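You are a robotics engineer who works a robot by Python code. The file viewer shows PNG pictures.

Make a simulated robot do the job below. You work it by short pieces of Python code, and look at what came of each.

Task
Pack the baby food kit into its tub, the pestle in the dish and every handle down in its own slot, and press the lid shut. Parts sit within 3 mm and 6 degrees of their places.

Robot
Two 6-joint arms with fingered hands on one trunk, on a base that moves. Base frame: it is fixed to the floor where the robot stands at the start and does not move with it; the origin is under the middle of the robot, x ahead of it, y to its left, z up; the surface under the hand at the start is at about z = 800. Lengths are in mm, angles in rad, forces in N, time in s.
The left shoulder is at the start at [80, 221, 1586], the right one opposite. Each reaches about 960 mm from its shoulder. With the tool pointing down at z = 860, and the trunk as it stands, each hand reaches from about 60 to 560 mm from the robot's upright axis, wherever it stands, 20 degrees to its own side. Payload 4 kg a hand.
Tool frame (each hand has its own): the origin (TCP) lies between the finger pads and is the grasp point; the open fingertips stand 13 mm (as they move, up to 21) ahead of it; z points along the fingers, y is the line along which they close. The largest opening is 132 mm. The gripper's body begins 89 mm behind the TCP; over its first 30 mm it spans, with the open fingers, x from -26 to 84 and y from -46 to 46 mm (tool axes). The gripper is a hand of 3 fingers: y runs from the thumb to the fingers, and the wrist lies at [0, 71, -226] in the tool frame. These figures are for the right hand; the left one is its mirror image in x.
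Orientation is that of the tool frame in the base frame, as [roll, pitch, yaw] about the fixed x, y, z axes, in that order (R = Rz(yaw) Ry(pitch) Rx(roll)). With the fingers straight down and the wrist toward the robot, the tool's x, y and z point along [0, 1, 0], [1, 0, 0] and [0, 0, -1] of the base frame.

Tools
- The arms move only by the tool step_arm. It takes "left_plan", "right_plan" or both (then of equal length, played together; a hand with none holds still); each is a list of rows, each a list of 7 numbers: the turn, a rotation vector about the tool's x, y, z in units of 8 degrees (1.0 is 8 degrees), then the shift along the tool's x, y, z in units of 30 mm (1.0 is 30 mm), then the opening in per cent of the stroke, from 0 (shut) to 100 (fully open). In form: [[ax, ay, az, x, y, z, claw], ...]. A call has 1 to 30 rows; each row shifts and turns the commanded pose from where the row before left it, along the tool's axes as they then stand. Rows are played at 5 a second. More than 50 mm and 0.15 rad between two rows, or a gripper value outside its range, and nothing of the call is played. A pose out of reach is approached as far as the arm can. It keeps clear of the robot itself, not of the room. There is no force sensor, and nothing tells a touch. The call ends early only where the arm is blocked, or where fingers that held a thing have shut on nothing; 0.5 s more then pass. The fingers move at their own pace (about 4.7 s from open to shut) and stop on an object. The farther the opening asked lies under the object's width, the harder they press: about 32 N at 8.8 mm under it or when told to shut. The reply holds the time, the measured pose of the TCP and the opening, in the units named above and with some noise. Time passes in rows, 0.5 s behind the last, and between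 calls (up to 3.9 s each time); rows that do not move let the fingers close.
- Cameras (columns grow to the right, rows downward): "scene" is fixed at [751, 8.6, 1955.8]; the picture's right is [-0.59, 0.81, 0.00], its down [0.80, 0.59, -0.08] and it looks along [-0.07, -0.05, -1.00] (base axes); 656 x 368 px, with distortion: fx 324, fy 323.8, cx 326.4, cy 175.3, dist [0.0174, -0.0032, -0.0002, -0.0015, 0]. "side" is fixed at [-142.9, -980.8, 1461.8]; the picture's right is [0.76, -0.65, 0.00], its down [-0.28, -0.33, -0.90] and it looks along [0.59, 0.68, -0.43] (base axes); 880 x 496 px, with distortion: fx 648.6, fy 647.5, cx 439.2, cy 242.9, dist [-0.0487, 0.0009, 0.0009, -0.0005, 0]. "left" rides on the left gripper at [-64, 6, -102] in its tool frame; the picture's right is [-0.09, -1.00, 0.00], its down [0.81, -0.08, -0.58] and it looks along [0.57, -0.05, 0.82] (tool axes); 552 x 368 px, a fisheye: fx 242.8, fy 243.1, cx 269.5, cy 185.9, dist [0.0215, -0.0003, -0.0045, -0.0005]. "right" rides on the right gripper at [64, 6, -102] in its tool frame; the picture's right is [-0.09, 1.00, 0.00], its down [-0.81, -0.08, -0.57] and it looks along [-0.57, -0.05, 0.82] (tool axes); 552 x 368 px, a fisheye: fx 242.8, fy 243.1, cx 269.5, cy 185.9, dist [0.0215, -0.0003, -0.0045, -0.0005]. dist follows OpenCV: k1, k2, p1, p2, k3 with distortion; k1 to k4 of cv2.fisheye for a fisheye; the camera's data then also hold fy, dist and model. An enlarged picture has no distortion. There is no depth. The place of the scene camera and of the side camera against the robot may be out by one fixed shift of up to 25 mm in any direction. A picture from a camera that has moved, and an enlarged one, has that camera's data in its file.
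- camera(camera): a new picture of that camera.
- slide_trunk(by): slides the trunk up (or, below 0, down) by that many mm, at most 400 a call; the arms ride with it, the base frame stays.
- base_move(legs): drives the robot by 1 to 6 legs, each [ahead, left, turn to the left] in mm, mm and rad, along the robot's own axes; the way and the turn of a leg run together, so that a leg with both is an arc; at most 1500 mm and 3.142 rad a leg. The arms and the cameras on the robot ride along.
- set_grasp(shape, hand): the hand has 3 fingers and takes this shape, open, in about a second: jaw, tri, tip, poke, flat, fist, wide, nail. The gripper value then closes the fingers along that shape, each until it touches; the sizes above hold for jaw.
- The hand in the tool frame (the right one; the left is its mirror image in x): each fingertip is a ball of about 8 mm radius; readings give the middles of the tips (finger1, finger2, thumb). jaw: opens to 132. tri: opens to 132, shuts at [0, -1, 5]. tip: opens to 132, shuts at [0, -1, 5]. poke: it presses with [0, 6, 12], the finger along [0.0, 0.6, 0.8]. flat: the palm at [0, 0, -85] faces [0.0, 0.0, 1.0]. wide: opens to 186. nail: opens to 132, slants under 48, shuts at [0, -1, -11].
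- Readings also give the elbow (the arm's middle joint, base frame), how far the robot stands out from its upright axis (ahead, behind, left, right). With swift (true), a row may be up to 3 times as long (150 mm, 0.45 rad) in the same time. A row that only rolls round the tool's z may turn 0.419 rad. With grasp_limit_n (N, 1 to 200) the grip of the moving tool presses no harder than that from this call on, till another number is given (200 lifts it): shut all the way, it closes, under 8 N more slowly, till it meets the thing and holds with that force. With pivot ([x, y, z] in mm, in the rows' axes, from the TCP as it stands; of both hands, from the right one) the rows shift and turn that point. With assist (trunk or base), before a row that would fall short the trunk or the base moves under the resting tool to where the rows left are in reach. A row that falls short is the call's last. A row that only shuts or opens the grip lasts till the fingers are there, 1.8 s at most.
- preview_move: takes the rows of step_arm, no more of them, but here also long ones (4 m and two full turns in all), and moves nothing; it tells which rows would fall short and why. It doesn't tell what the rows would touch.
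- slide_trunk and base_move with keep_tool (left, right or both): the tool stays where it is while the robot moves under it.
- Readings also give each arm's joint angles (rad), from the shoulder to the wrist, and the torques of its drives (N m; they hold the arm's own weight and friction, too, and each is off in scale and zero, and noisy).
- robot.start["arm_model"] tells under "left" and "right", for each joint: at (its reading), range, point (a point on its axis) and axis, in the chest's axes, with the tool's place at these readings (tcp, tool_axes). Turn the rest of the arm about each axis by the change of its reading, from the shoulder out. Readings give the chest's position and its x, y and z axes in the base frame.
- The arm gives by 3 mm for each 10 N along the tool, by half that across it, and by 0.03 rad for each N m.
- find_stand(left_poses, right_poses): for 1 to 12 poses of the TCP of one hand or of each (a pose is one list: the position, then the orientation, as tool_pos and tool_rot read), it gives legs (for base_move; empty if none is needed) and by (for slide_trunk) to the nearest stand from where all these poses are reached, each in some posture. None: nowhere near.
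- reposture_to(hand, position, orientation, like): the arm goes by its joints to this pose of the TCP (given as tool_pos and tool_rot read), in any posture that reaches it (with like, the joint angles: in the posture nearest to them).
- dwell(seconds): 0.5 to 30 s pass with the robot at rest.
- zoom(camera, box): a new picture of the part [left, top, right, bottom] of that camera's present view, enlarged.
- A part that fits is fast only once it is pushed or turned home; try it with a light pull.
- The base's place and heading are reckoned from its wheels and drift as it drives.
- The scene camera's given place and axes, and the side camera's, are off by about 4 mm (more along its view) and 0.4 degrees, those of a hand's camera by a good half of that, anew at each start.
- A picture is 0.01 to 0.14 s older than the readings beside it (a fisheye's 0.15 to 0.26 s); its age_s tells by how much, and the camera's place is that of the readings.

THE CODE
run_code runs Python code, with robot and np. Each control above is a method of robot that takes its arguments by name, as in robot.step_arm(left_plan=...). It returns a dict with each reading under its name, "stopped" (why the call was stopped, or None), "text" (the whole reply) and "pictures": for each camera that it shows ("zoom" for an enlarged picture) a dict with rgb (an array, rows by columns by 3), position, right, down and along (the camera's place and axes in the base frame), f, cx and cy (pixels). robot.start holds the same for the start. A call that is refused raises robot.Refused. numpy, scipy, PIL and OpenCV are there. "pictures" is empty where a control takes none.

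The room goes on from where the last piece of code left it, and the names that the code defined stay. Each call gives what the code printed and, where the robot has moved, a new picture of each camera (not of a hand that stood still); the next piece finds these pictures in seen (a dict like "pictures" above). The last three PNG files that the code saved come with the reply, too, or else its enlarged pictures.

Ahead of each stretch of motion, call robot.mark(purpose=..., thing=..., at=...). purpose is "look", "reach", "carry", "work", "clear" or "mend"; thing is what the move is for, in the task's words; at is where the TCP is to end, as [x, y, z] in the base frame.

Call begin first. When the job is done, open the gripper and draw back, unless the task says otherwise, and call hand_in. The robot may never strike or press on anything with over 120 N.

Request:
begin()

```text
The code runs in /workdir/runs/start0.
time_s: 0.0
left_tool_pos: [629.9, 259.6, 984.0]
left_tool_rot: [-3.14, 0.0, 1.571]
left_gripper_width: 131.8
left_shape: jaw
left_fingertips: [[-12.2, 74.2, 4.8], [13.0, 74.6, 4.0], [-0.8, -74.8, 4.2]]
left_joint angles: [0.065, 0.92, 0.0, 0.227, -0.044, -1.841, -0.061]
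left_joint torques: [1.18, 20.69, 0.75, 4.83, 0.06, -0.48, 0.04]
left_elbow: [402.8, 242.2, 1388.1]
right_tool_pos: [643.8, -283.2, 1026.4]
right_tool_rot: [-3.139, 0.0, 1.572]
right_gripper_width: 132.0
right_shape: jaw
right_fingertips: [[12.4, 74.4, 4.6], [-12.0, 74.2, 4.6], [-0.3, -75.3, 4.0]]
right_joint angles: [0.099, 0.867, 0.0, 0.466, -0.07, -2.026, -0.106]
right_joint torques: [-1.8, 19.85, 0.71, 5.78, -0.03, -0.68, 0.07]
right_elbow: [389.6, -249.3, 1371.6]
trunk travel left (down, up): [-838.0, 2.0]
robot x, y, heading: [-2.9, -0.9, 0.003]
stands out: [774.0, 290.0, 302.0, 326.0]
chest position: [6.0, 0.9, 1585.2]
chest axes: [[1.0, 0.0, -0.004], [0.0, 1.0, 0.0001], [0.004, -0.0001, 1.0]]
at 0 s; pictures: scene, right, left, side
```

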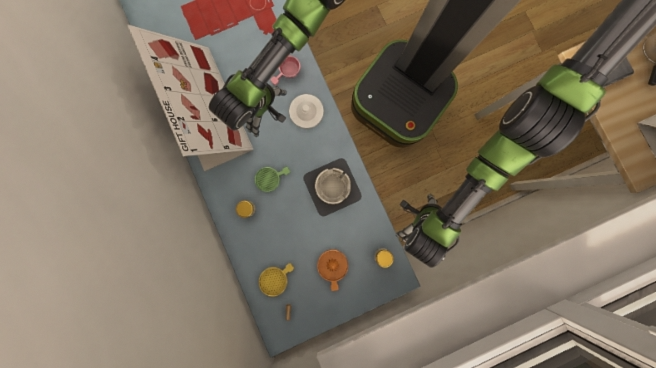

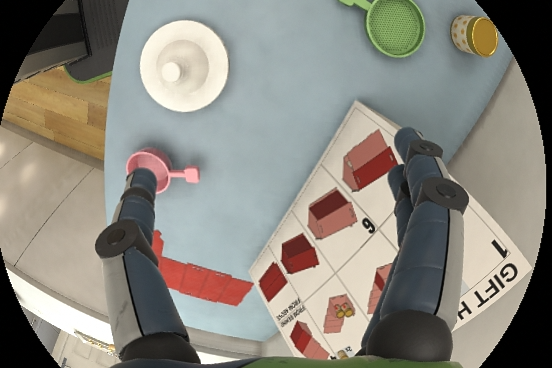

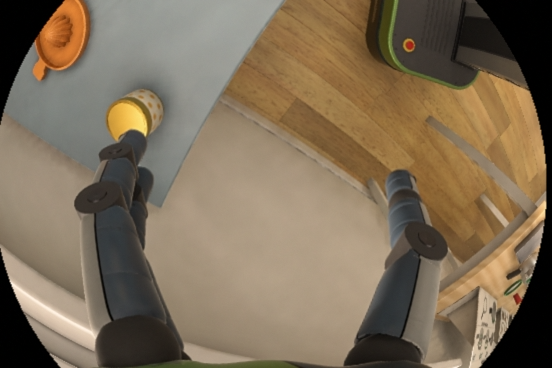

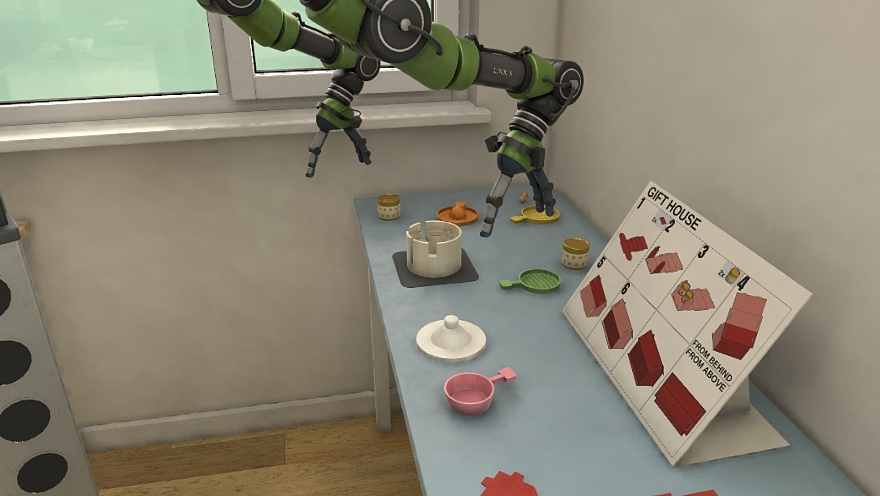

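```python
print(robot.start.keys())
for k,v in robot.start['pictures'].items():
    print(k,{a:(b if a!='rgb' else b.shape) for a,b in v.items()})
print(robot.start['arm_model'])
z1=robot.zoom(camera='side',box=[380,190,500,290])
z2=robot.zoom(camera='scene',box=[295,150,371,222])
z3=robot.zoom(camera='side',box=[400,300,540,430])
print({a:(b if a!='rgb' else b.shape) for a,b in z1['pictures']['zoom'].items()})
```

```text
dict_keys(['stopped', 'text', 'time_s', 'left_tool_pos', 'left_tool_rot', 'left_gripper_width', 'left_shape', 'left_fingertips', 'left_joint angles', 'left_joint torques', 'left_elbow', 'right_tool_pos', 'right_tool_rot', 'right_gripper_width', 'right_shape', 'right_fingertips', 'right_joint angles', 'right_joint torques', 'right_elbow', 'trunk travel left (down, up)', 'robot x, y, heading', 'stands out', 'chest position', 'chest axes', 'pictures', 'arm_model'])
scene {'position': array([ 751. ,    8.6, 1955.8]), 'right': array([-0.5912,  0.8065,  0.    ]), 'down': array([ 0.8037,  0.5892, -0.083 ]), 'along': array([-0.0669, -0.0491, -0.9965]), 'f': 324.0, 'cx': 326.4, 'cy': 175.3, 'fy': 323.8, 'dist': array([ 0.0174, -0.0032, -0.0002, -0.0015,  0.    ]), 'model': 'radial', 'age_s': 0.041, 'rgb': (368, 656, 3)}
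right {'position': array([ 650.3, -220.2, 1129.3]), 'right': array([ 0.9958, -0.0922, -0.0013]), 'down': array([-0.0747, -0.8152,  0.5743]), 'along': array([-0.054 , -0.5718, -0.8186]), 'f': 242.8, 'cx': 269.5, 'cy': 185.9, 'fy': 243.1, 'dist': array([ 0.0215, -0.0003, -0.0045, -0.0005]), 'model': 'fisheye', 'age_s': 0.215, 'rgb': (368, 552, 3)}
left {'position': array([ 637.2,  198. , 1087. ]), 'right': array([-0.9957, -0.0933,  0.0016]), 'down': array([-0.0753,  0.8143,  0.5756]), 'along': array([-0.055 ,  0.573 , -0.8177]), 'f': 242.8, 'cx': 269.5, 'cy': 185.9, 'fy': 243.1, 'dist': array([ 0.0215, -0.0003, -0.0045, -0.0005]), 'model': 'fisheye', 'age_s': 0.197, 'rgb': (368, 552, 3)}
side {'position': array([-142.9, -980.8, 1461.8]), 'right': array([ 0.7572, -0.6532,  0.    ]), 'down': array([-0.283 , -0.328 , -0.9013]), 'along': array([ 0.5887,  0.6824, -0.4332]), 'f': 648.6, 'cx': 439.2, 'cy': 242.9, 'fy': 647.5, 'dist': array([-0.0487,  0.0009,  0.0009, -0.0005,  0.    ]), 'model': 'radial', 'age_s': 0.046, 'rgb': (496, 880, 3)}
{'left': {'at': [0.0651, 0.92014, 0.0, 0.22707, -0.04311, -1.84167, -0.06144], 'range': [[-1.8675, 1.8675], [-1.15192, 2.16421], [0.0, 0.0], [0.03491, 2.56563], [-2.86234, 2.86234], [-2.00713, 2.00713], [-3.00197, 3.00197]], 'point': [[73.3, 221.0, 104.0], [73.7, 220.9, 0.4], [163.3, 226.8, -67.4], [395.2, 241.8, -195.2], [479.5, 247.3, -274.5], [691.4, 261.1, -369.2], [646.8, 261.0, -423.1]], 'axis': [[-0.004, 0.0001, 1.0], [0.065, -0.9979, 0.0003], [0.0, 0.0, 0.0], [0.065, -0.9979, 0.0003], [-0.9113, -0.0592, 0.4074], [0.0474, -0.9981, -0.039], [0.6379, 0.0002, 0.7701]], 'slides': [False, False, False, False, False, False, False], 'tcp': [622.2, 261.0, -595.3], 'tool_axes': [[-0.0001, 1.0, -0.0002], [1.0, 0.0001, 0.0063], [0.0063, -0.0002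, -1.0]]}, 'right': {'at': [0.09896, 0.86708, 0.0, 0.46653, -0.07034, -2.02598, -0.10699], 'range': [[-1.8675, 1.8675], [-1.15192, 2.16421], [0.0, 0.0], [0.03491, 2.56563], [-2.86234, 2.86234], [-2.00713, 2.00713], [-3.00197, 3.00197]], 'point': [[73.3, -220.7, 104.1], [73.7, -220.7, 0.5], [159.4, -229.2, -72.0], [383.5, -251.4, -212.0], [480.7, -261.0, -274.2], [705.9, -283.3, -328.0], [661.3, -283.3, -381.9]], 'axis': [[0.004, -0.0001, -1.0], [-0.0987, -0.9951, -0.0003], [0.0, 0.0, 0.0], [-0.0987, -0.9951, -0.0003], [0.9682, -0.096, -0.2311], [-0.0823, -0.9943, 0.0681], [-0.6379, 0.0, -0.7701]], 'slides': [False, False, False, False, False, False, False], 'tcp': [636.6, -283.3, -554.0], 'tool_axes': [[0.0001, 1.0, 0.0], [1.0, -0.0001, 0.0063], [0.0063, 0.0, -1.0]]}}
{'position': array([-142.9, -980.8, 1461.8]), 'right': array([ 0.7572, -0.6532,  0.    ]), 'down': array([-0.283 , -0.328 , -0.9013]), 'along': array([ 0.5887,  0.6824, -0.4332]), 'f': 3218.0, 'cx': 435.9, 'cy': 263.1, 'age_s': 0.046, 'rgb': (497, 880, 3)}
at 0 s; pictures: 002_zoom.png, 003_zoom.png, 004_zoom.png
```

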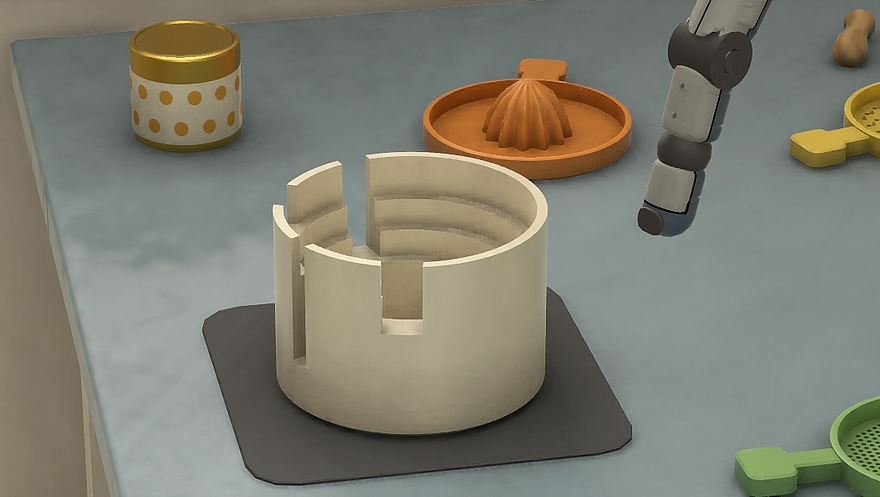

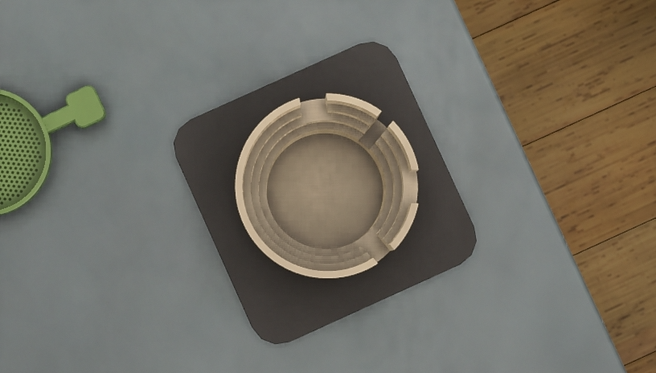

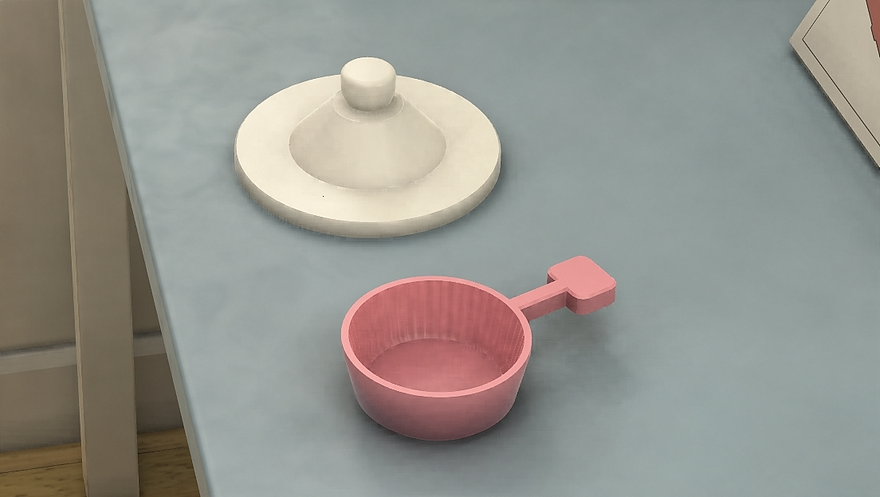

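```python
z4=robot.zoom(camera='side',box=[490,250,600,310])
z5=robot.zoom(camera='side',box=[430,180,570,240])
z6=robot.zoom(camera='scene',box=[250,240,360,330])
```

```text
at 0 s; pictures: 005_zoom.png, 006_zoom.png, 007_zoom.png
```

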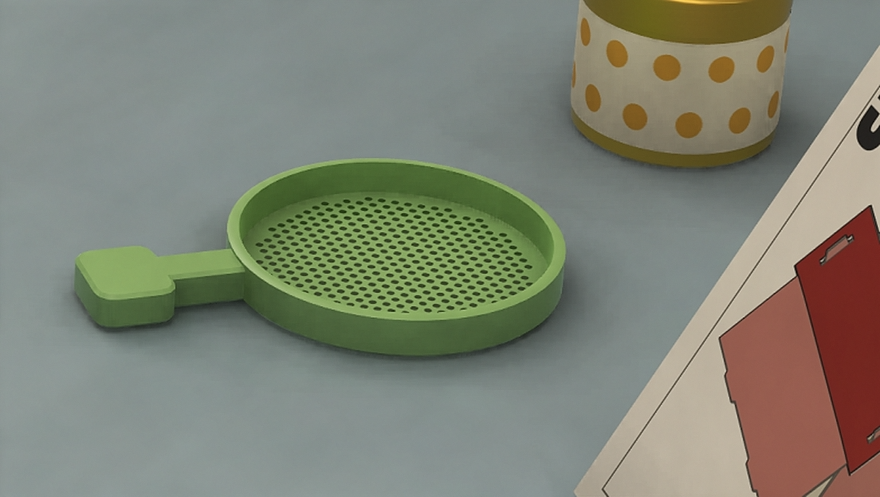

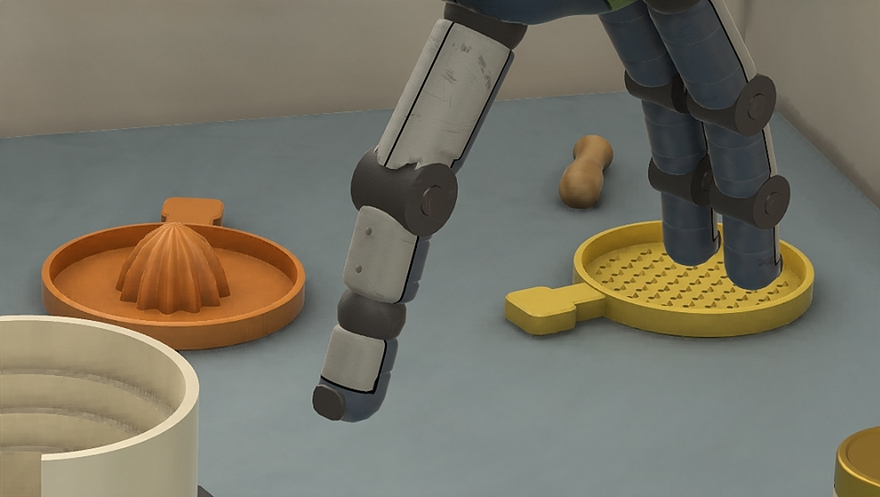

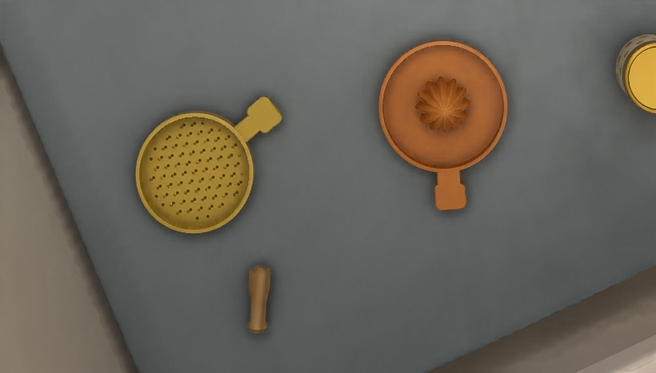

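```python
import cv2
from PIL import Image, ImageDraw
from scipy.spatial.transform import Rotation as Rot
from scipy.optimize import least_squares
def Kof(p): return np.array([[p['f'],0,p['cx']],[0,p.get('fy',p['f']),p['cy']],[0,0,1.]])
def Rof(p):
    M=np.array([p['right'],p['down'],p['along']],float).T
    U,_,V=np.linalg.svd(M); return U@V
def rays(p,uv):
    uv=np.atleast_2d(np.array(uv,float)); K=Kof(p); m=p.get('model')
    if m=='fisheye':
        xy=(uv-K[:2,2])/[K[0,0],K[1,1]]; td=np.linalg.norm(xy,axis=1); th=td.copy(); k=p['dist']
        for i in range(20):
            f=th*(1+k[0]*th**2+k[1]*th**4+k[2]*th**6+k[3]*th**8)-td
            df=1+3*k[0]*th**2+5*k[1]*th**4+7*k[2]*th**6+9*k[3]*th**8
            th-=f/df
        d=np.c_[xy/np.maximum(td,1e-9)[:,None]*np.sin(th)[:,None],np.cos(th)]
    elif m=='radial':
        n=cv2.undistortPoints(uv.reshape(-1,1,2),K,np.array(p['dist'],float)).reshape(-1,2); d=np.c_[n,np.ones(len(n))]
    else:
        d=np.c_[(uv-K[:2,2])/[K[0,0],K[1,1]],np.ones(len(uv))]
    d=d@Rof(p).T
    return d/np.linalg.norm(d,axis=1)[:,None]
def proj(p,P):
    P=np.atleast_2d(np.array(P,float)); c=(P-p['position'])@Rof(p); K=Kof(p); m=p.get('model')
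    if m=='fisheye':
        r=np.linalg.norm(c[:,:2],axis=1); th=np.arctan2(r,c[:,2]); k=p['dist']
        td=th*(1+k[0]*th**2+k[1]*th**4+k[2]*th**6+k[3]*th**8); xy=c[:,:2]/np.maximum(r,1e-9)[:,None]*td[:,None]
    elif m=='radial':
        x,y=(c[:,:2]/c[:,2:]).T; k1,k2,p1,p2,k3=p['dist']; r2=x*x+y*y; g=1+k1*r2+k2*r2**2+k3*r2**3
        xy=np.c_[x*g+2*p1*x*y+p2*(r2+2*x*x), y*g+p1*(r2+2*y*y)+2*p2*x*y]
    else: xy=c[:,:2]/c[:,2:]
    return xy*[K[0,0],K[1,1]]+K[:2,2]
def onz(p,uv,z):
    d=rays(p,uv); t=(z-p['position'][2])/d[:,2]; return p['position']+d*t[:,None]
def tri(obs):
    A=np.zeros((3,3)); b=np.zeros(3); L=[]
    for p,uv in obs:
        d=rays(p,uv)[0]; M=np.eye(3)-np.outer(d,d); A+=M; b+=M@p['position']; L.append((M,p['position']))
    X=np.linalg.solve(A,b); return X,[float(np.linalg.norm(M@(X-o))) for M,o in L]
def Z(cam,c,w,h=None):
    W,H={'scene':(656,368),'side':(880,496),'left':(552,368),'right':(552,368)}[cam]
    h=h or w*H/W
    return robot.zoom(camera=cam,box=[int(round(c[0]-w/2)),int(round(c[1]-h/2)),int(round(c[0]+w/2)),int(round(c[1]+h/2))])['pictures']['zoom']
def save(p,name,s=1,box=None,pts=None,lines=None,grid=0):
    im=Image.fromarray(np.array(p['rgb'],np.uint8)); ox=oy=0
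    if box: im=im.crop(box); ox,oy=box[:2]
    im=im.resize((int(im.width*s),int(im.height*s)),Image.BICUBIC); d=ImageDraw.Draw(im)
    T=lambda q:((q[0]-ox+.5)*s-.5,(q[1]-oy+.5)*s-.5)
    if grid:
        for x in range(0,1000,grid):
            X=T((x,0))[0]; d.line([(X,0),(X,8)],fill='cyan'); d.text((X+2,8),str(x),fill='cyan')
            Y=T((0,x))[1]; d.line([(0,Y),(8,Y)],fill='cyan'); d.text((10,Y-5),str(x),fill='cyan')
    for L in lines or []: d.line([T(q) for q in L],fill=(255,0,0),width=1)
    for q in (pts if pts is not None else []):
        x,y=T(q); d.ellipse([x-1,y-1,x+1,y+1],fill=(0,0,255))
    im.save(name)
np.set_printoptions(precision=2,suppress=True,linewidth=150)
S={}
S['tub']=Z('scene',(333,186),109)
S['pink']=Z('scene',(290,75),109)
S['lid']=Z('scene',(306,110),109)
S['green']=Z('scene',(270,179),109)
S['yellow']=Z('scene',(277,293),109)
S['orange']=Z('scene',(333,270),109)
save(S['tub'],'a.png',2,grid=50)
im=np.vstack([np.hstack([S['pink']['rgb'][:365],S['green']['rgb'][:365]]),np.hstack([S['yellow']['rgb'][:365],S['orange']['rgb'][:365]])])
Image.fromarray(im).save('b.png')
for k,v in S.items(): print(k,v['f'],v['cx'],v['cy'],v['rgb'].shape,v['along'])
```

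```text
tub 1932.1 288.3 122.6 (373, 656, 3) [-0.07 -0.05 -1.  ]
pink 1952.9 546.2 789.4 (373, 656, 3) [-0.07 -0.05 -1.  ]
lid 1950.2 450.3 579.1 (373, 656, 3) [-0.07 -0.05 -1.  ]
green 1947.7 665.8 164.0 (373, 656, 3) [-0.07 -0.05 -1.  ]
yellow 1938.0 621.7 -515.7 (373, 656, 3) [-0.07 -0.05 -1.  ]
orange 1933.6 288.0 -378.0 (373, 656, 3) [-0.07 -0.05 -1.  ]
at 0 s; pictures: a.png, b.png
```

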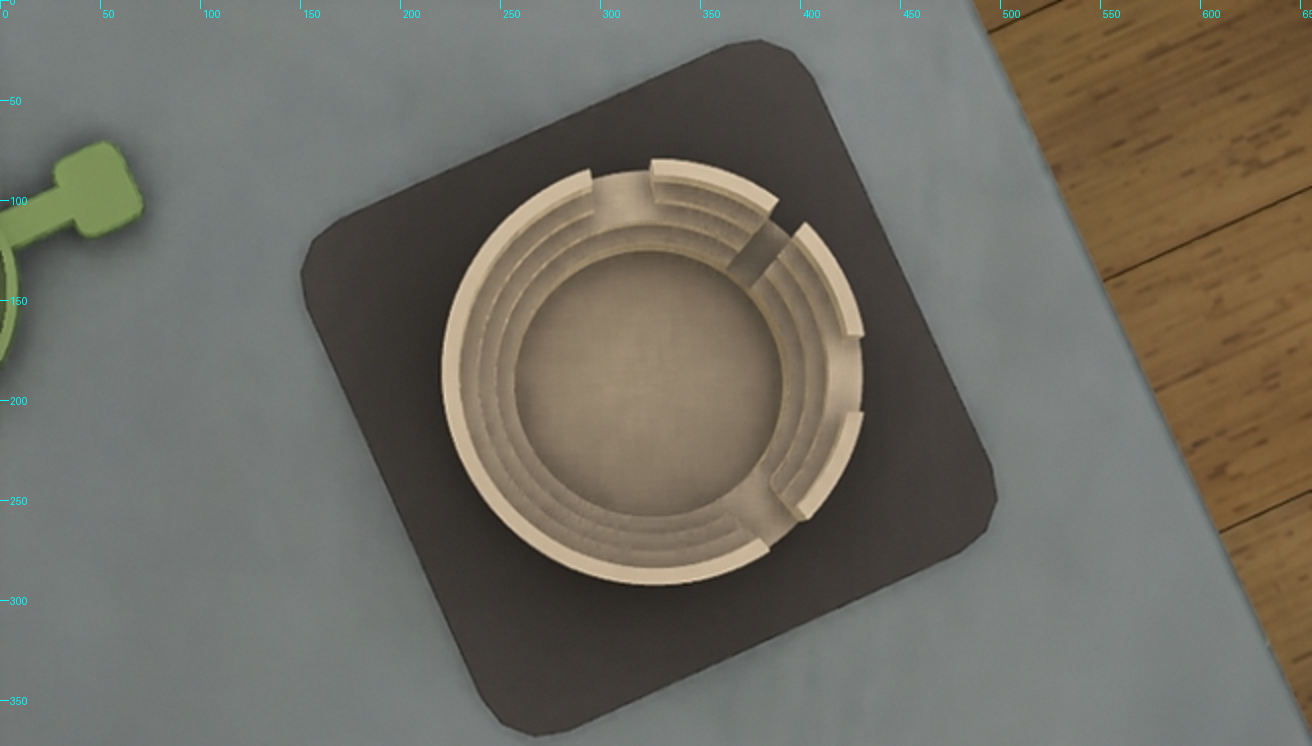

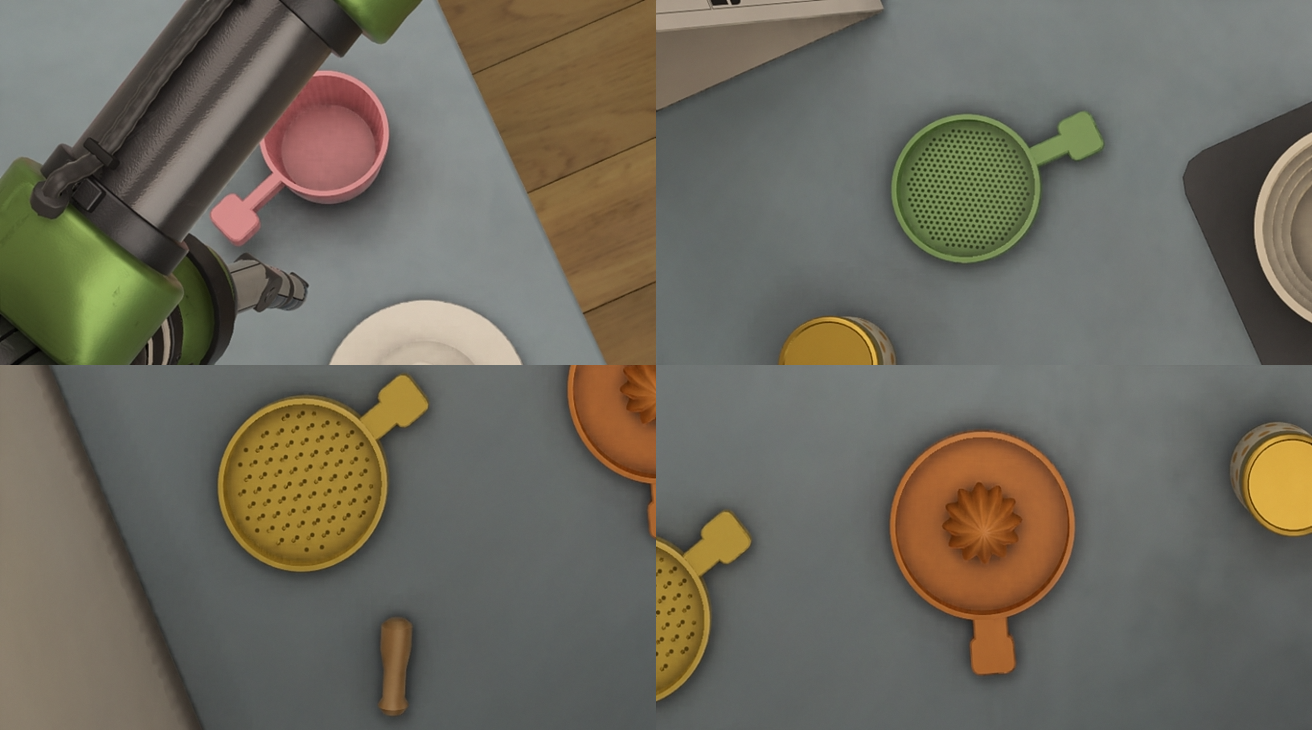

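```python
D={}
D['tub']=Z('side',(434,250),147)
D['pink']=Z('side',(478,390),147)
D['lid']=Z('side',(452,338),147)
D['green']=Z('side',(540,270),147)
D['yellow']=Z('side',(500,210),147)
D['rh']=Z('side',(520,205),147)
D['lh']=Z('side',(340,150),147)
H={}
H['lid']=Z('right',(184,65),150)
H['pink']=Z('right',(165,172),120)
H['green']=Z('right',(385,45),135)
H['orange']=Z('left',(70,45),135)
H['jar']=Z('left',(135,115),120)
H['jar2']=Z('right',(474,40),120)
save(D['tub'],'a.png',1.6,grid=50)
im=np.vstack([np.hstack([H[k]['rgb'][:360,:550] for k in ('lid','pink','green')]),np.hstack([H[k]['rgb'][:360,:550] for k in ('orange','jar','jar2')])])
Image.fromarray(im).save('b.png')
im=np.hstack([D['rh']['rgb'][:490],D['lh']['rgb'][:490]]);Image.fromarray(im).save('c.png')
for k,v in H.items(): print(k,v['f'],v['cx'],v['cy'],v['rgb'].shape,v['along'],v.get('model'))
```

```text
lid 603.9 578.8 674.3 (552, 552, 3) [-0.05 -0.57 -0.82] None
pink 884.0 715.9 336.9 (552, 552, 3) [-0.05 -0.57 -0.82] None
green 539.7 -115.0 728.5 (552, 552, 3) [-0.05 -0.57 -0.82] None
orange 327.9 703.0 703.0 (552, 552, 3) [-0.06  0.57 -0.82] None
jar 693.2 772.3 541.4 (552, 552, 3) [-0.06  0.57 -0.82] None
jar2 341.6 -180.6 732.3 (552, 552, 3) [-0.05 -0.57 -0.82] None
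at 0 s; pictures: a.png, b.png, c.png
```

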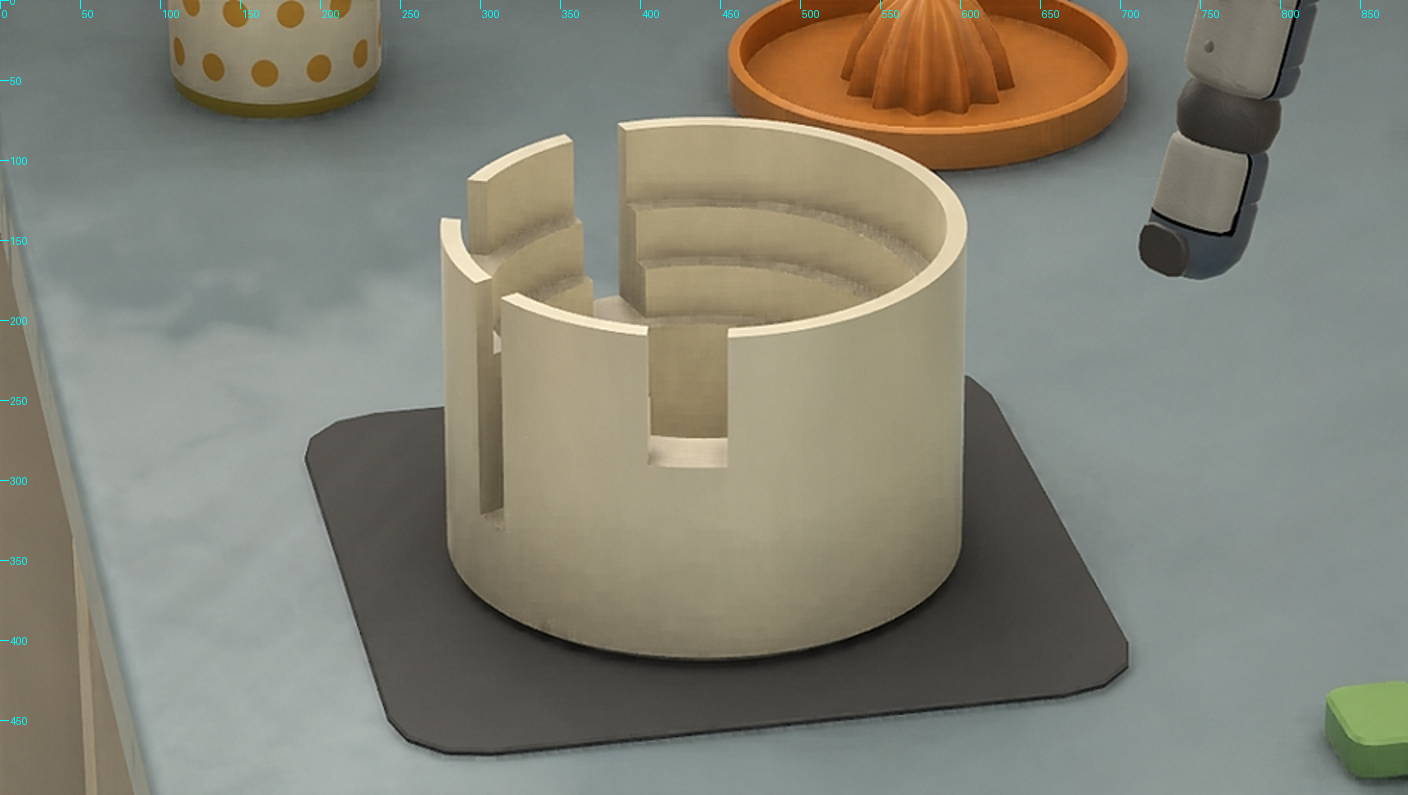

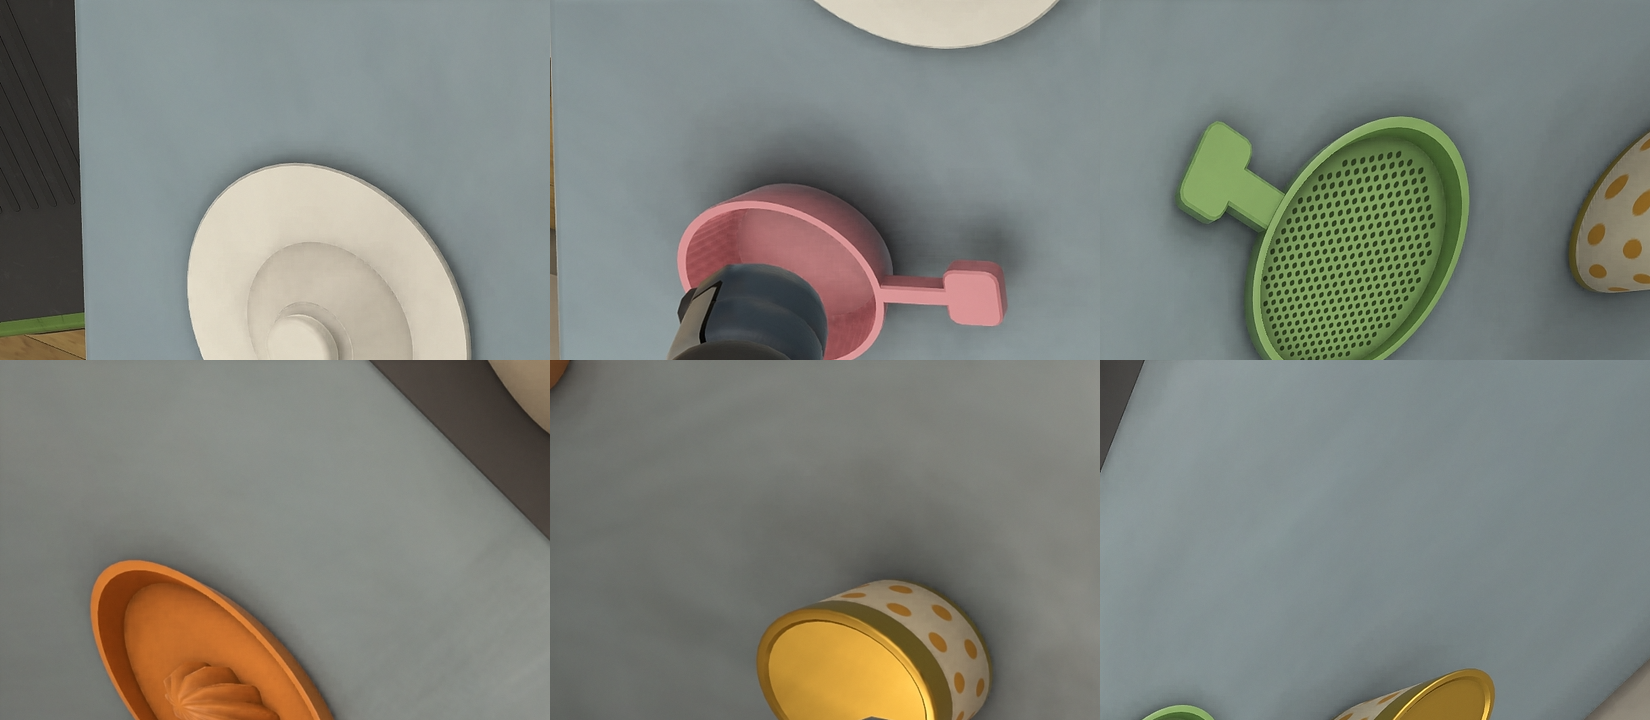

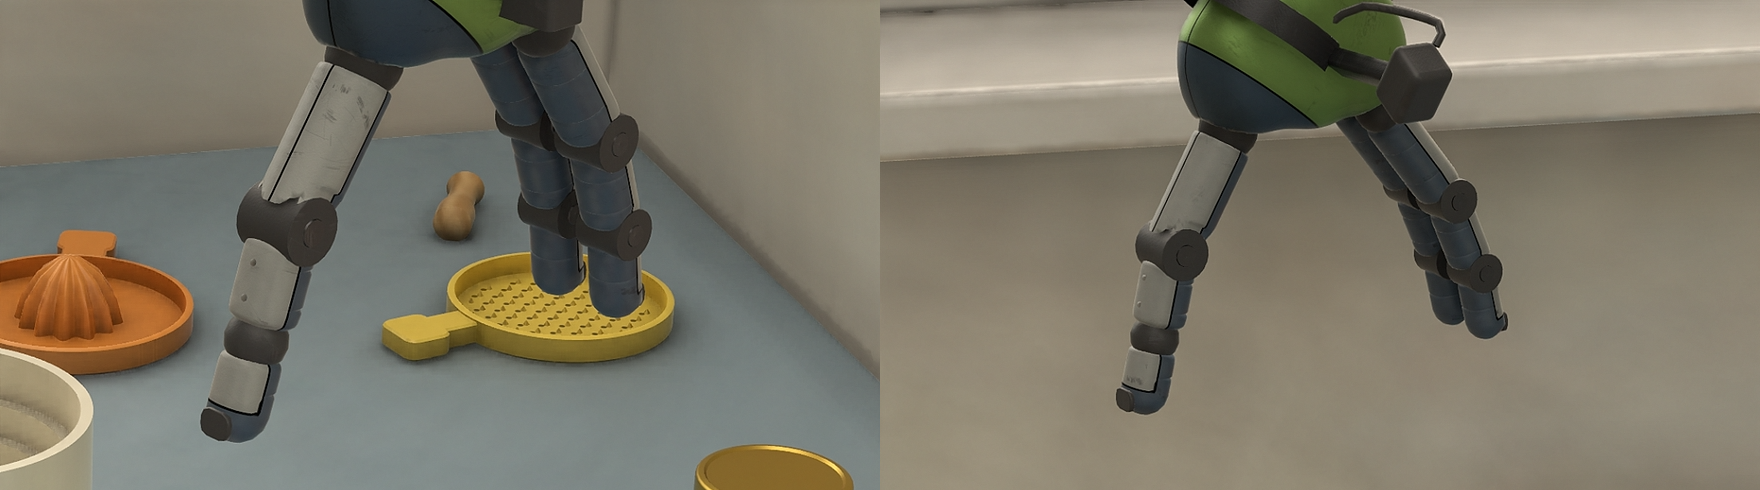

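```python
st=robot.start
def pose(r,h): return np.array(r[h+'_tool_pos'],float), Rot.from_euler('xyz',r[h+'_tool_rot']).as_matrix()
def tips(r,h):
    p,R=pose(r,h); return p+np.array(r[h+'_fingertips'])@R.T
S['rh']=Z('scene',(262,120),109); S['lh']=Z('scene',(415,225),109)
for n,(P,h) in enumerate([(S['rh'],'right'),(S['lh'],'left'),(D['rh'],'right'),(D['lh'],'left')]):
    print(h,tips(st,h),proj(P,tips(st,h)))
    save(P,f't{n}.png',1.25 if n<2 else 1,pts=proj(P,tips(st,h)),grid=50)
def mont(files,out,cols=2):
    ims=[Image.open(f) for f in files]; w=max(i.width for i in ims); h=max(i.height for i in ims)
    M=Image.new('RGB',(w*cols,h*((len(ims)+cols-1)//cols)))
    for n,i in enumerate(ims): M.paste(i,(n%cols*w,n//cols*h))
    import os
    for f in files: os.remove(f)
    M.save(out)
mont([f't{n}.png' for n in range(4)],'a.png')
for n,k in enumerate(['pink','lid','green','yellow']): save(D[k],f't{n}.png',1,grid=50)
mont([f't{n}.png' for n in range(4)],'b.png')
for n,k in enumerate(['lid','pink','green','orange','jar','jar2']): save(H[k],f't{n}.png',1,grid=50)
mont([f't{n}.png' for n in range(6)],'c.png',3)
```

```text
right [[ 718.17 -270.71 1021.61]
 [ 718.   -295.11 1021.61]
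 [ 568.49 -283.59 1022.6 ]] [[290.26 285.2 ]
 [250.53 255.65]
 [453.79  26.65]]
left [[704.09 247.42 979.08]
 [704.49 272.62 979.88]
 [555.09 258.78 979.92]] [[241.17 258.79]
 [282.49 289.93]
 [430.63  30.64]]
right [[ 718.17 -270.71 1021.61]
 [ 718.   -295.11 1021.61]
 [ 568.49 -283.59 1022.6 ]] [[570.86 214.94]
 [631.73 237.73]
 [254.31 353.39]]
left [[704.09 247.42 979.08]
 [704.49 272.62 979.88]
 [555.09 258.78 979.92]] [[629.75 286.79]
 [594.5  270.11]
 [293.56 357.11]]
at 0 s; pictures: a.png, b.png, c.png
```

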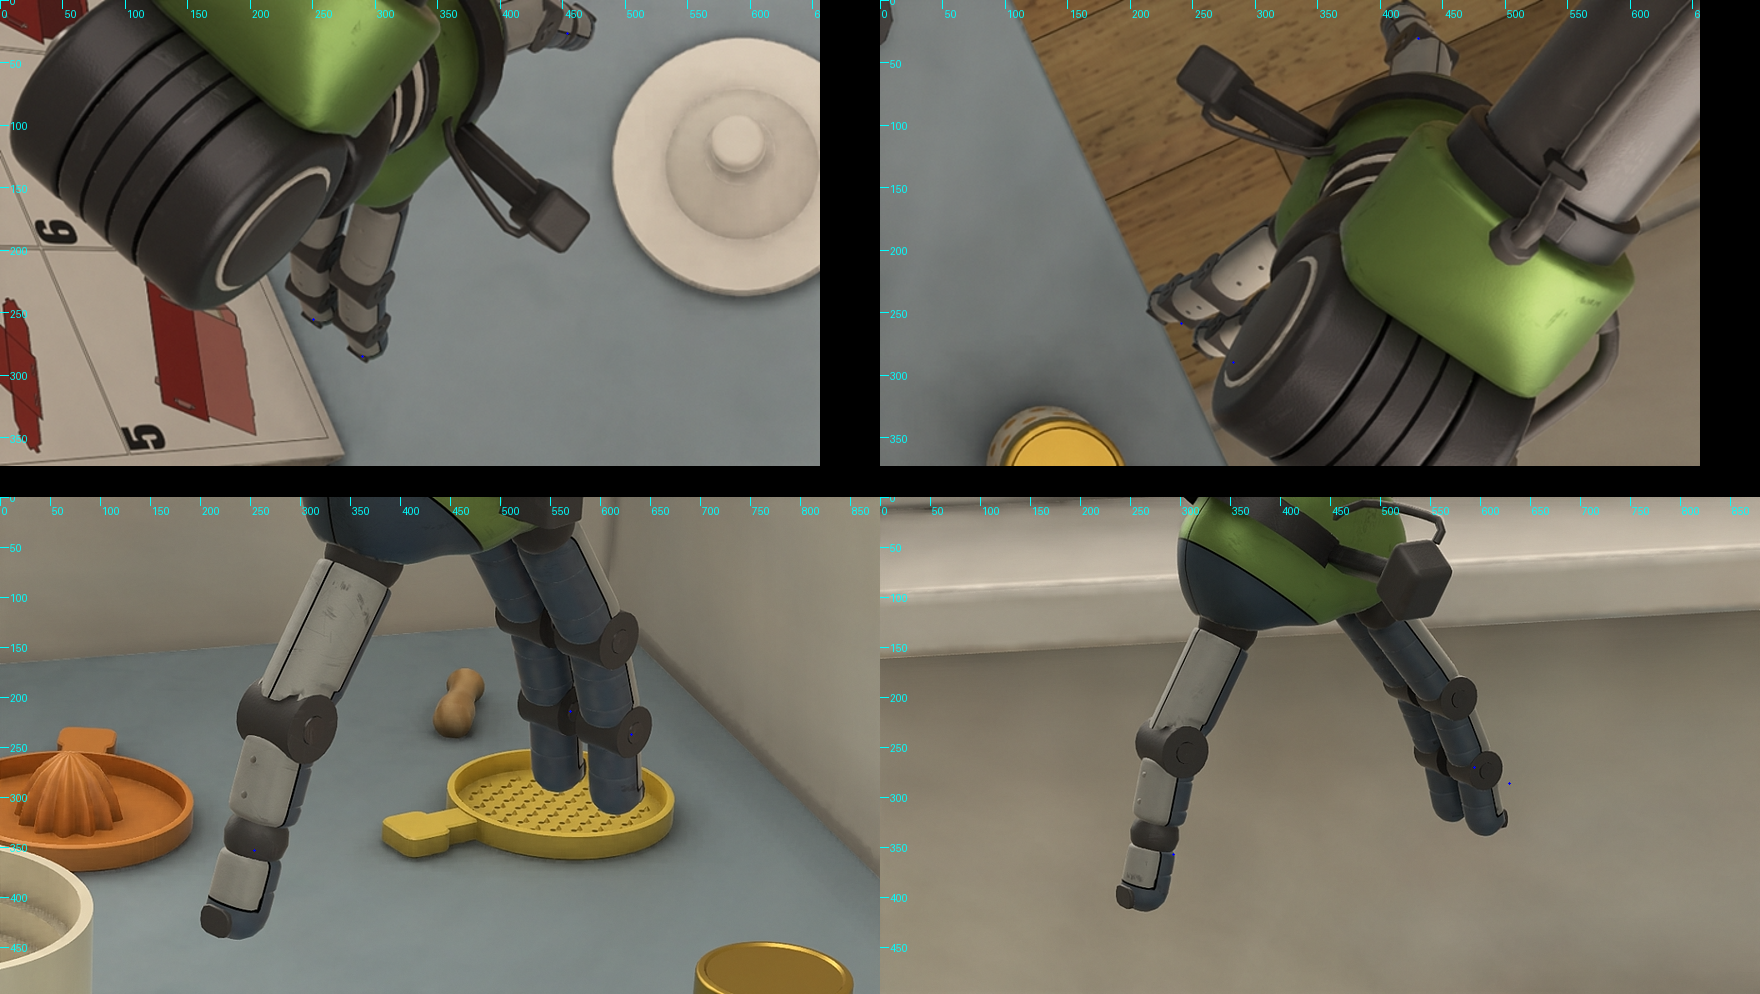

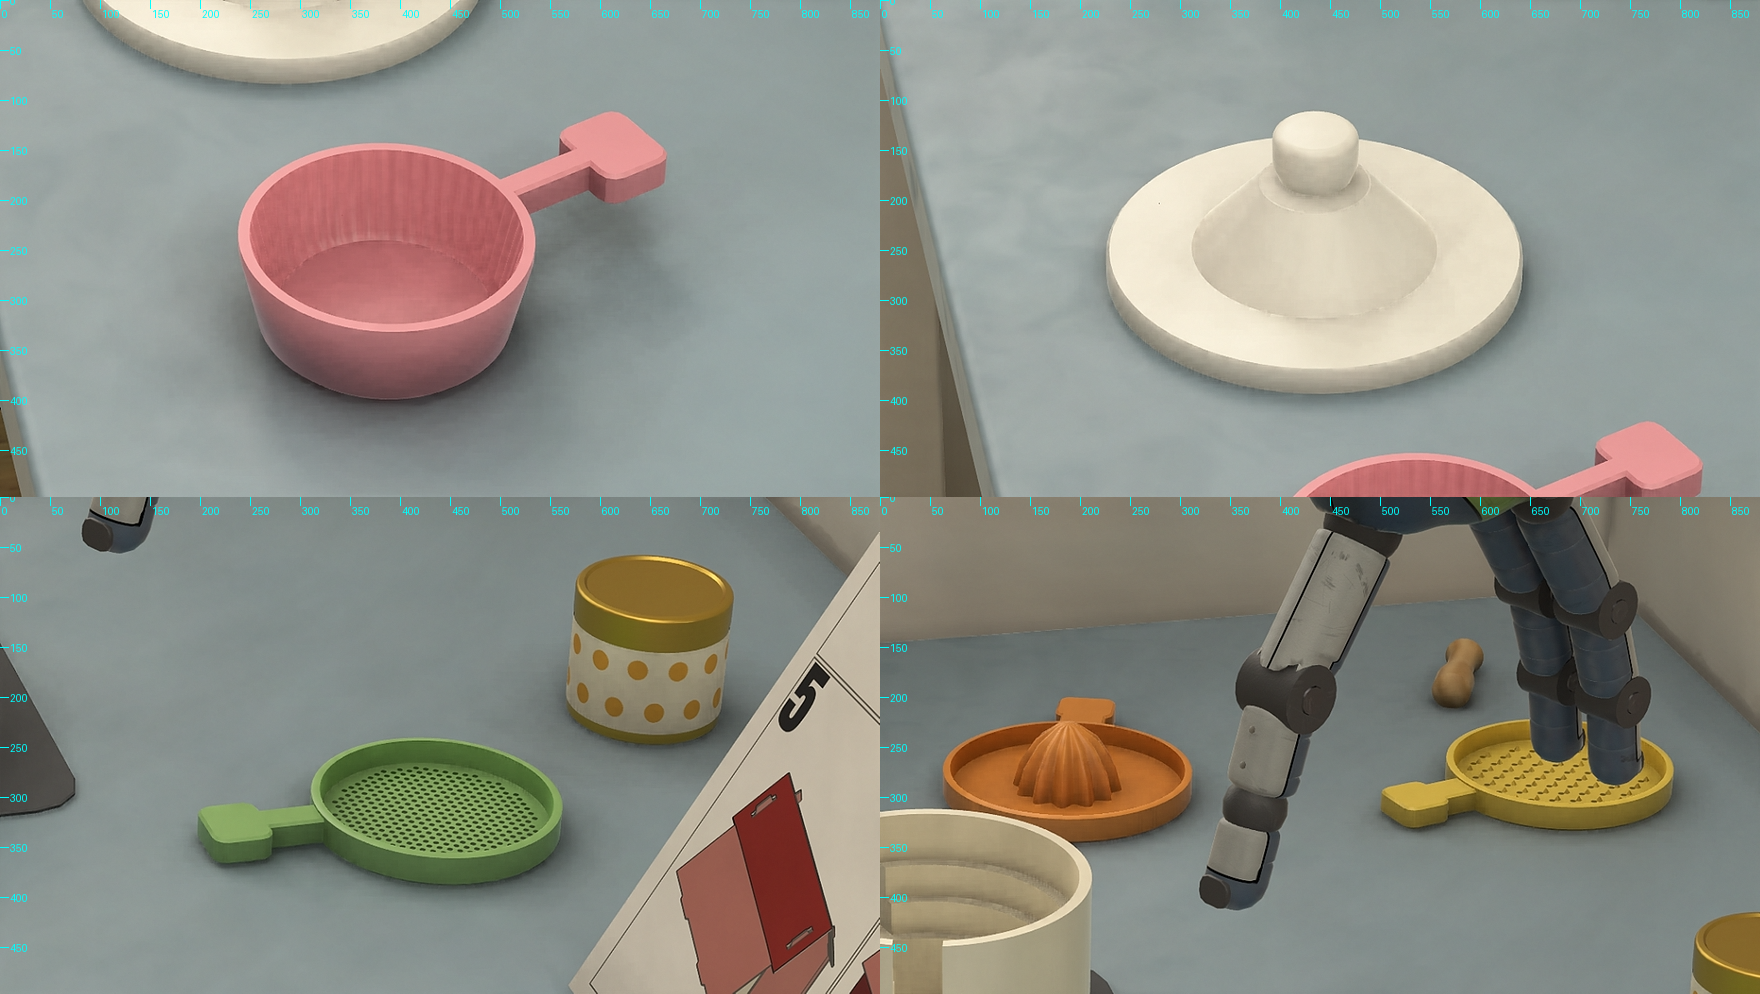

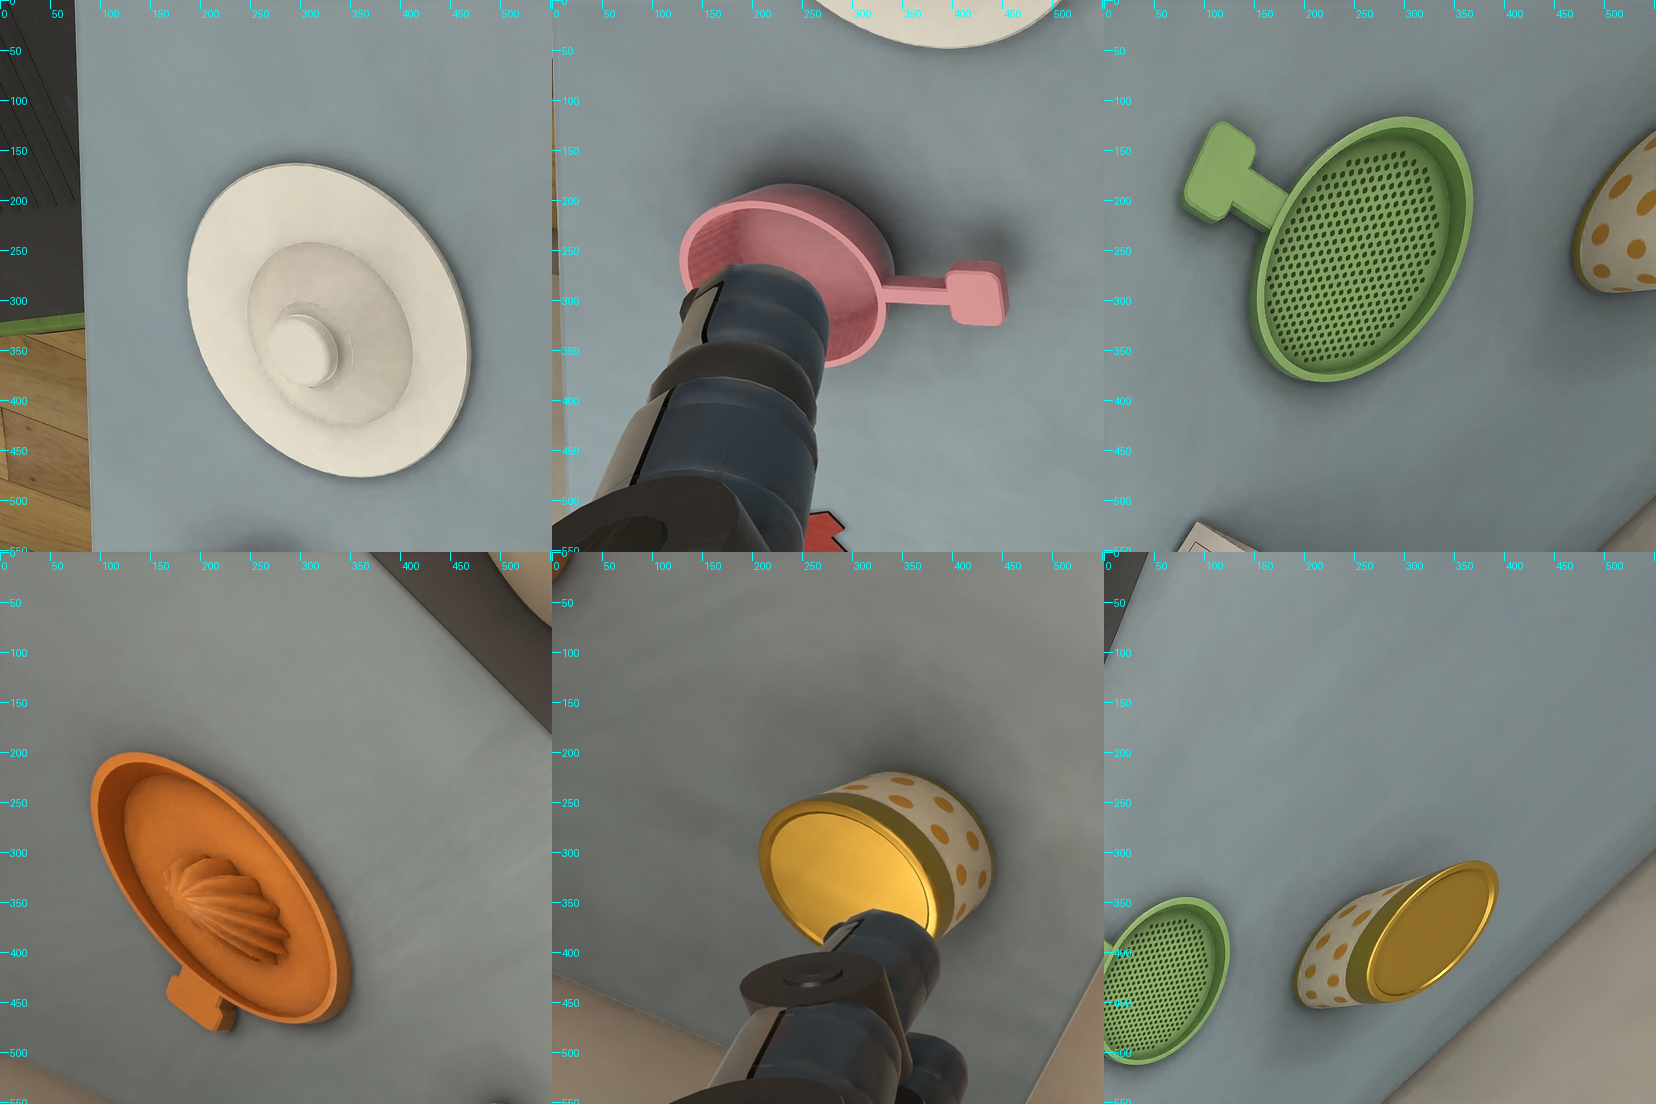

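```python
for v in S.values(): v['cam']='scene'
for v in D.values(): v['cam']='side'
for k,v in H.items(): v['cam']='left' if k in('orange','jar') else 'right'
CAL={c:np.zeros(6) for c in ('scene','side','left','right')}
def cal(p,C=None):
    c=(C or CAL)[p['cam']]; q=dict(p); R=Rof(p)
    q['position']=p['position']+(c[:3] if p['cam'] in('scene','side') else R@c[:3])
    R=R@Rot.from_rotvec(c[3:]/1000).as_matrix()
    q['right'],q['down'],q['along']=R.T
    return q
u2=lambda x,y,s:((x+.5)/s-.5,(y+.5)/s-.5)
PT={'pinktab':[(S['pink'],(234,217)),(D['pink'],(613,144)),(H['pink'],(423,298))],
'greentab':[(S['green'],(424,135)),(D['green'],(235,325)),(H['green'],(115,167))],
'cone':[(S['orange'],(328,166)),(D['yellow'],(189,226)),(H['orange'],(178,345))],
'ytab':[(S['yellow'],(404,36)),(D['yellow'],(535,299))],
'knob':[(S['rh'],u2(736,140,1.25)),(D['lid'],(435,134)),(H['lid'],(299,350))]}
for n,a,b in zip('ABCDEFGH',[(589,170),(651,160),(778,200),(805,223),(863,335),(863,413),(808,519),(769,550)],[(729,337),(648,335),(502,299),(477,284),(441,218),(468,179),(566,135),(618,123)]):
    PT['tub'+n]=[(S['tub'],u2(*a,2)),(D['tub'],u2(*b,1.6))]
KN=[]
for P,h,uv,sg in [(D['rh'],'right',[(556,269),(615,292),(241,415)],1),(D['lh'],'left',[(605,318),(569,305),(267,393)],1),(S['rh'],'right',[(297,274),None,(459,22)],2.5),(S['lh'],'left',[(234,242),None,(418,18)],2.5)]:
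    for X,u in zip(tips(st,h),uv):
        if u: KN.append((P,u,X,sg))
cams=list(CAL)
def rerr(q,u,X):
    d=rays(q,u)[0]; v=X-q['position']; return v-d*(v@d)
def prior(C):
    r=[]
    for c in cams:
        r+=list(C[c][:3]/(15 if c in('scene','side') else 2))+list(C[c][3:]/(6 if c in('scene','side') else 3.5))
    return r
def res(x):
    C={c:x[6*i:6*i+6] for i,c in enumerate(cams)}; r=prior(C)
    for P,u,X,sg in KN: r+=list(rerr(cal(P,C),u,X)/sg)
    for k,o in PT.items():
        oo=[(cal(p,C),u) for p,u in o]; X,_=tri(oo)
        for q,u in oo: r+=list(rerr(q,u,X)/0.6)
    return np.array(r)
s=least_squares(res,np.zeros(24)); 
for i,c in enumerate(cams): CAL[c]=s.x[6*i:6*i+6]
print(CAL,s.cost)
PX={}
for k,o in PT.items():
    PX[k],e=tri([(cal(p),u) for p,u in o]); print(k,PX[k],np.array(e))
for P,u,X,sg in KN: print(rerr(cal(P),u,X))
```

```text
{'scene': array([ 6.07,  5.12, 17.71, -0.51,  1.21, -5.14]), 'side': array([15.7 , 14.91, 10.74, -1.92,  4.07, -2.78]), 'left': array([ 0.47, -1.81, -1.24,  1.7 , -0.81,  1.83]), 'right': array([-0.36, -0.11,  0.75, -0.04, -2.82,  4.4 ])} 11.126083819978653
pinktab [ 514.22 -398.22  830.22] [0.37 0.04 0.4 ]
greentab [ 750.76 -168.46  811.68] [0.38 0.15 0.52]
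cone [920.25 165.43 833.68] [0.29 0.35 0.2 ]
ytab [1016.37   48.91  810.82] [0.07 0.07]
knob [ 532.11 -242.41  849.74] [0.13 0.25 0.13]
tubA [664.41 -48.56 885.66] [0. 0.]
tubB [651.68 -36.17 885.58] [0.02 0.02]
tubC [639.4   -0.56 885.16] [0.03 0.03]
tubD [640.17   9.38 885.02] [0.11 0.11]
tubE [655.77  41.5  885.23] [0.22 0.22]
tubF [673.66  54.38 885.28] [0.05 0.05]
tubG [706.96  59.49 885.07] [0.04 0.04]
tubH [720.28  56.   885.49] [0.25 0.25]
[0.05 0.01 0.11]
[ 0.44 -0.66 -0.15]
[-1.04  1.29  0.35]
[ 0.09 -0.46 -0.98]
[ 0.65 -0.16  0.69]
[-0.58  0.35  0.06]
[ 0.09 -0.54  0.16]
[-0.14 -0.86  0.3 ]
[ 1.23 -2.92 -0.76]
[ 0.76 -1.36 -0.49]
at 0 s; pictures: none, as the robot has not moved
```

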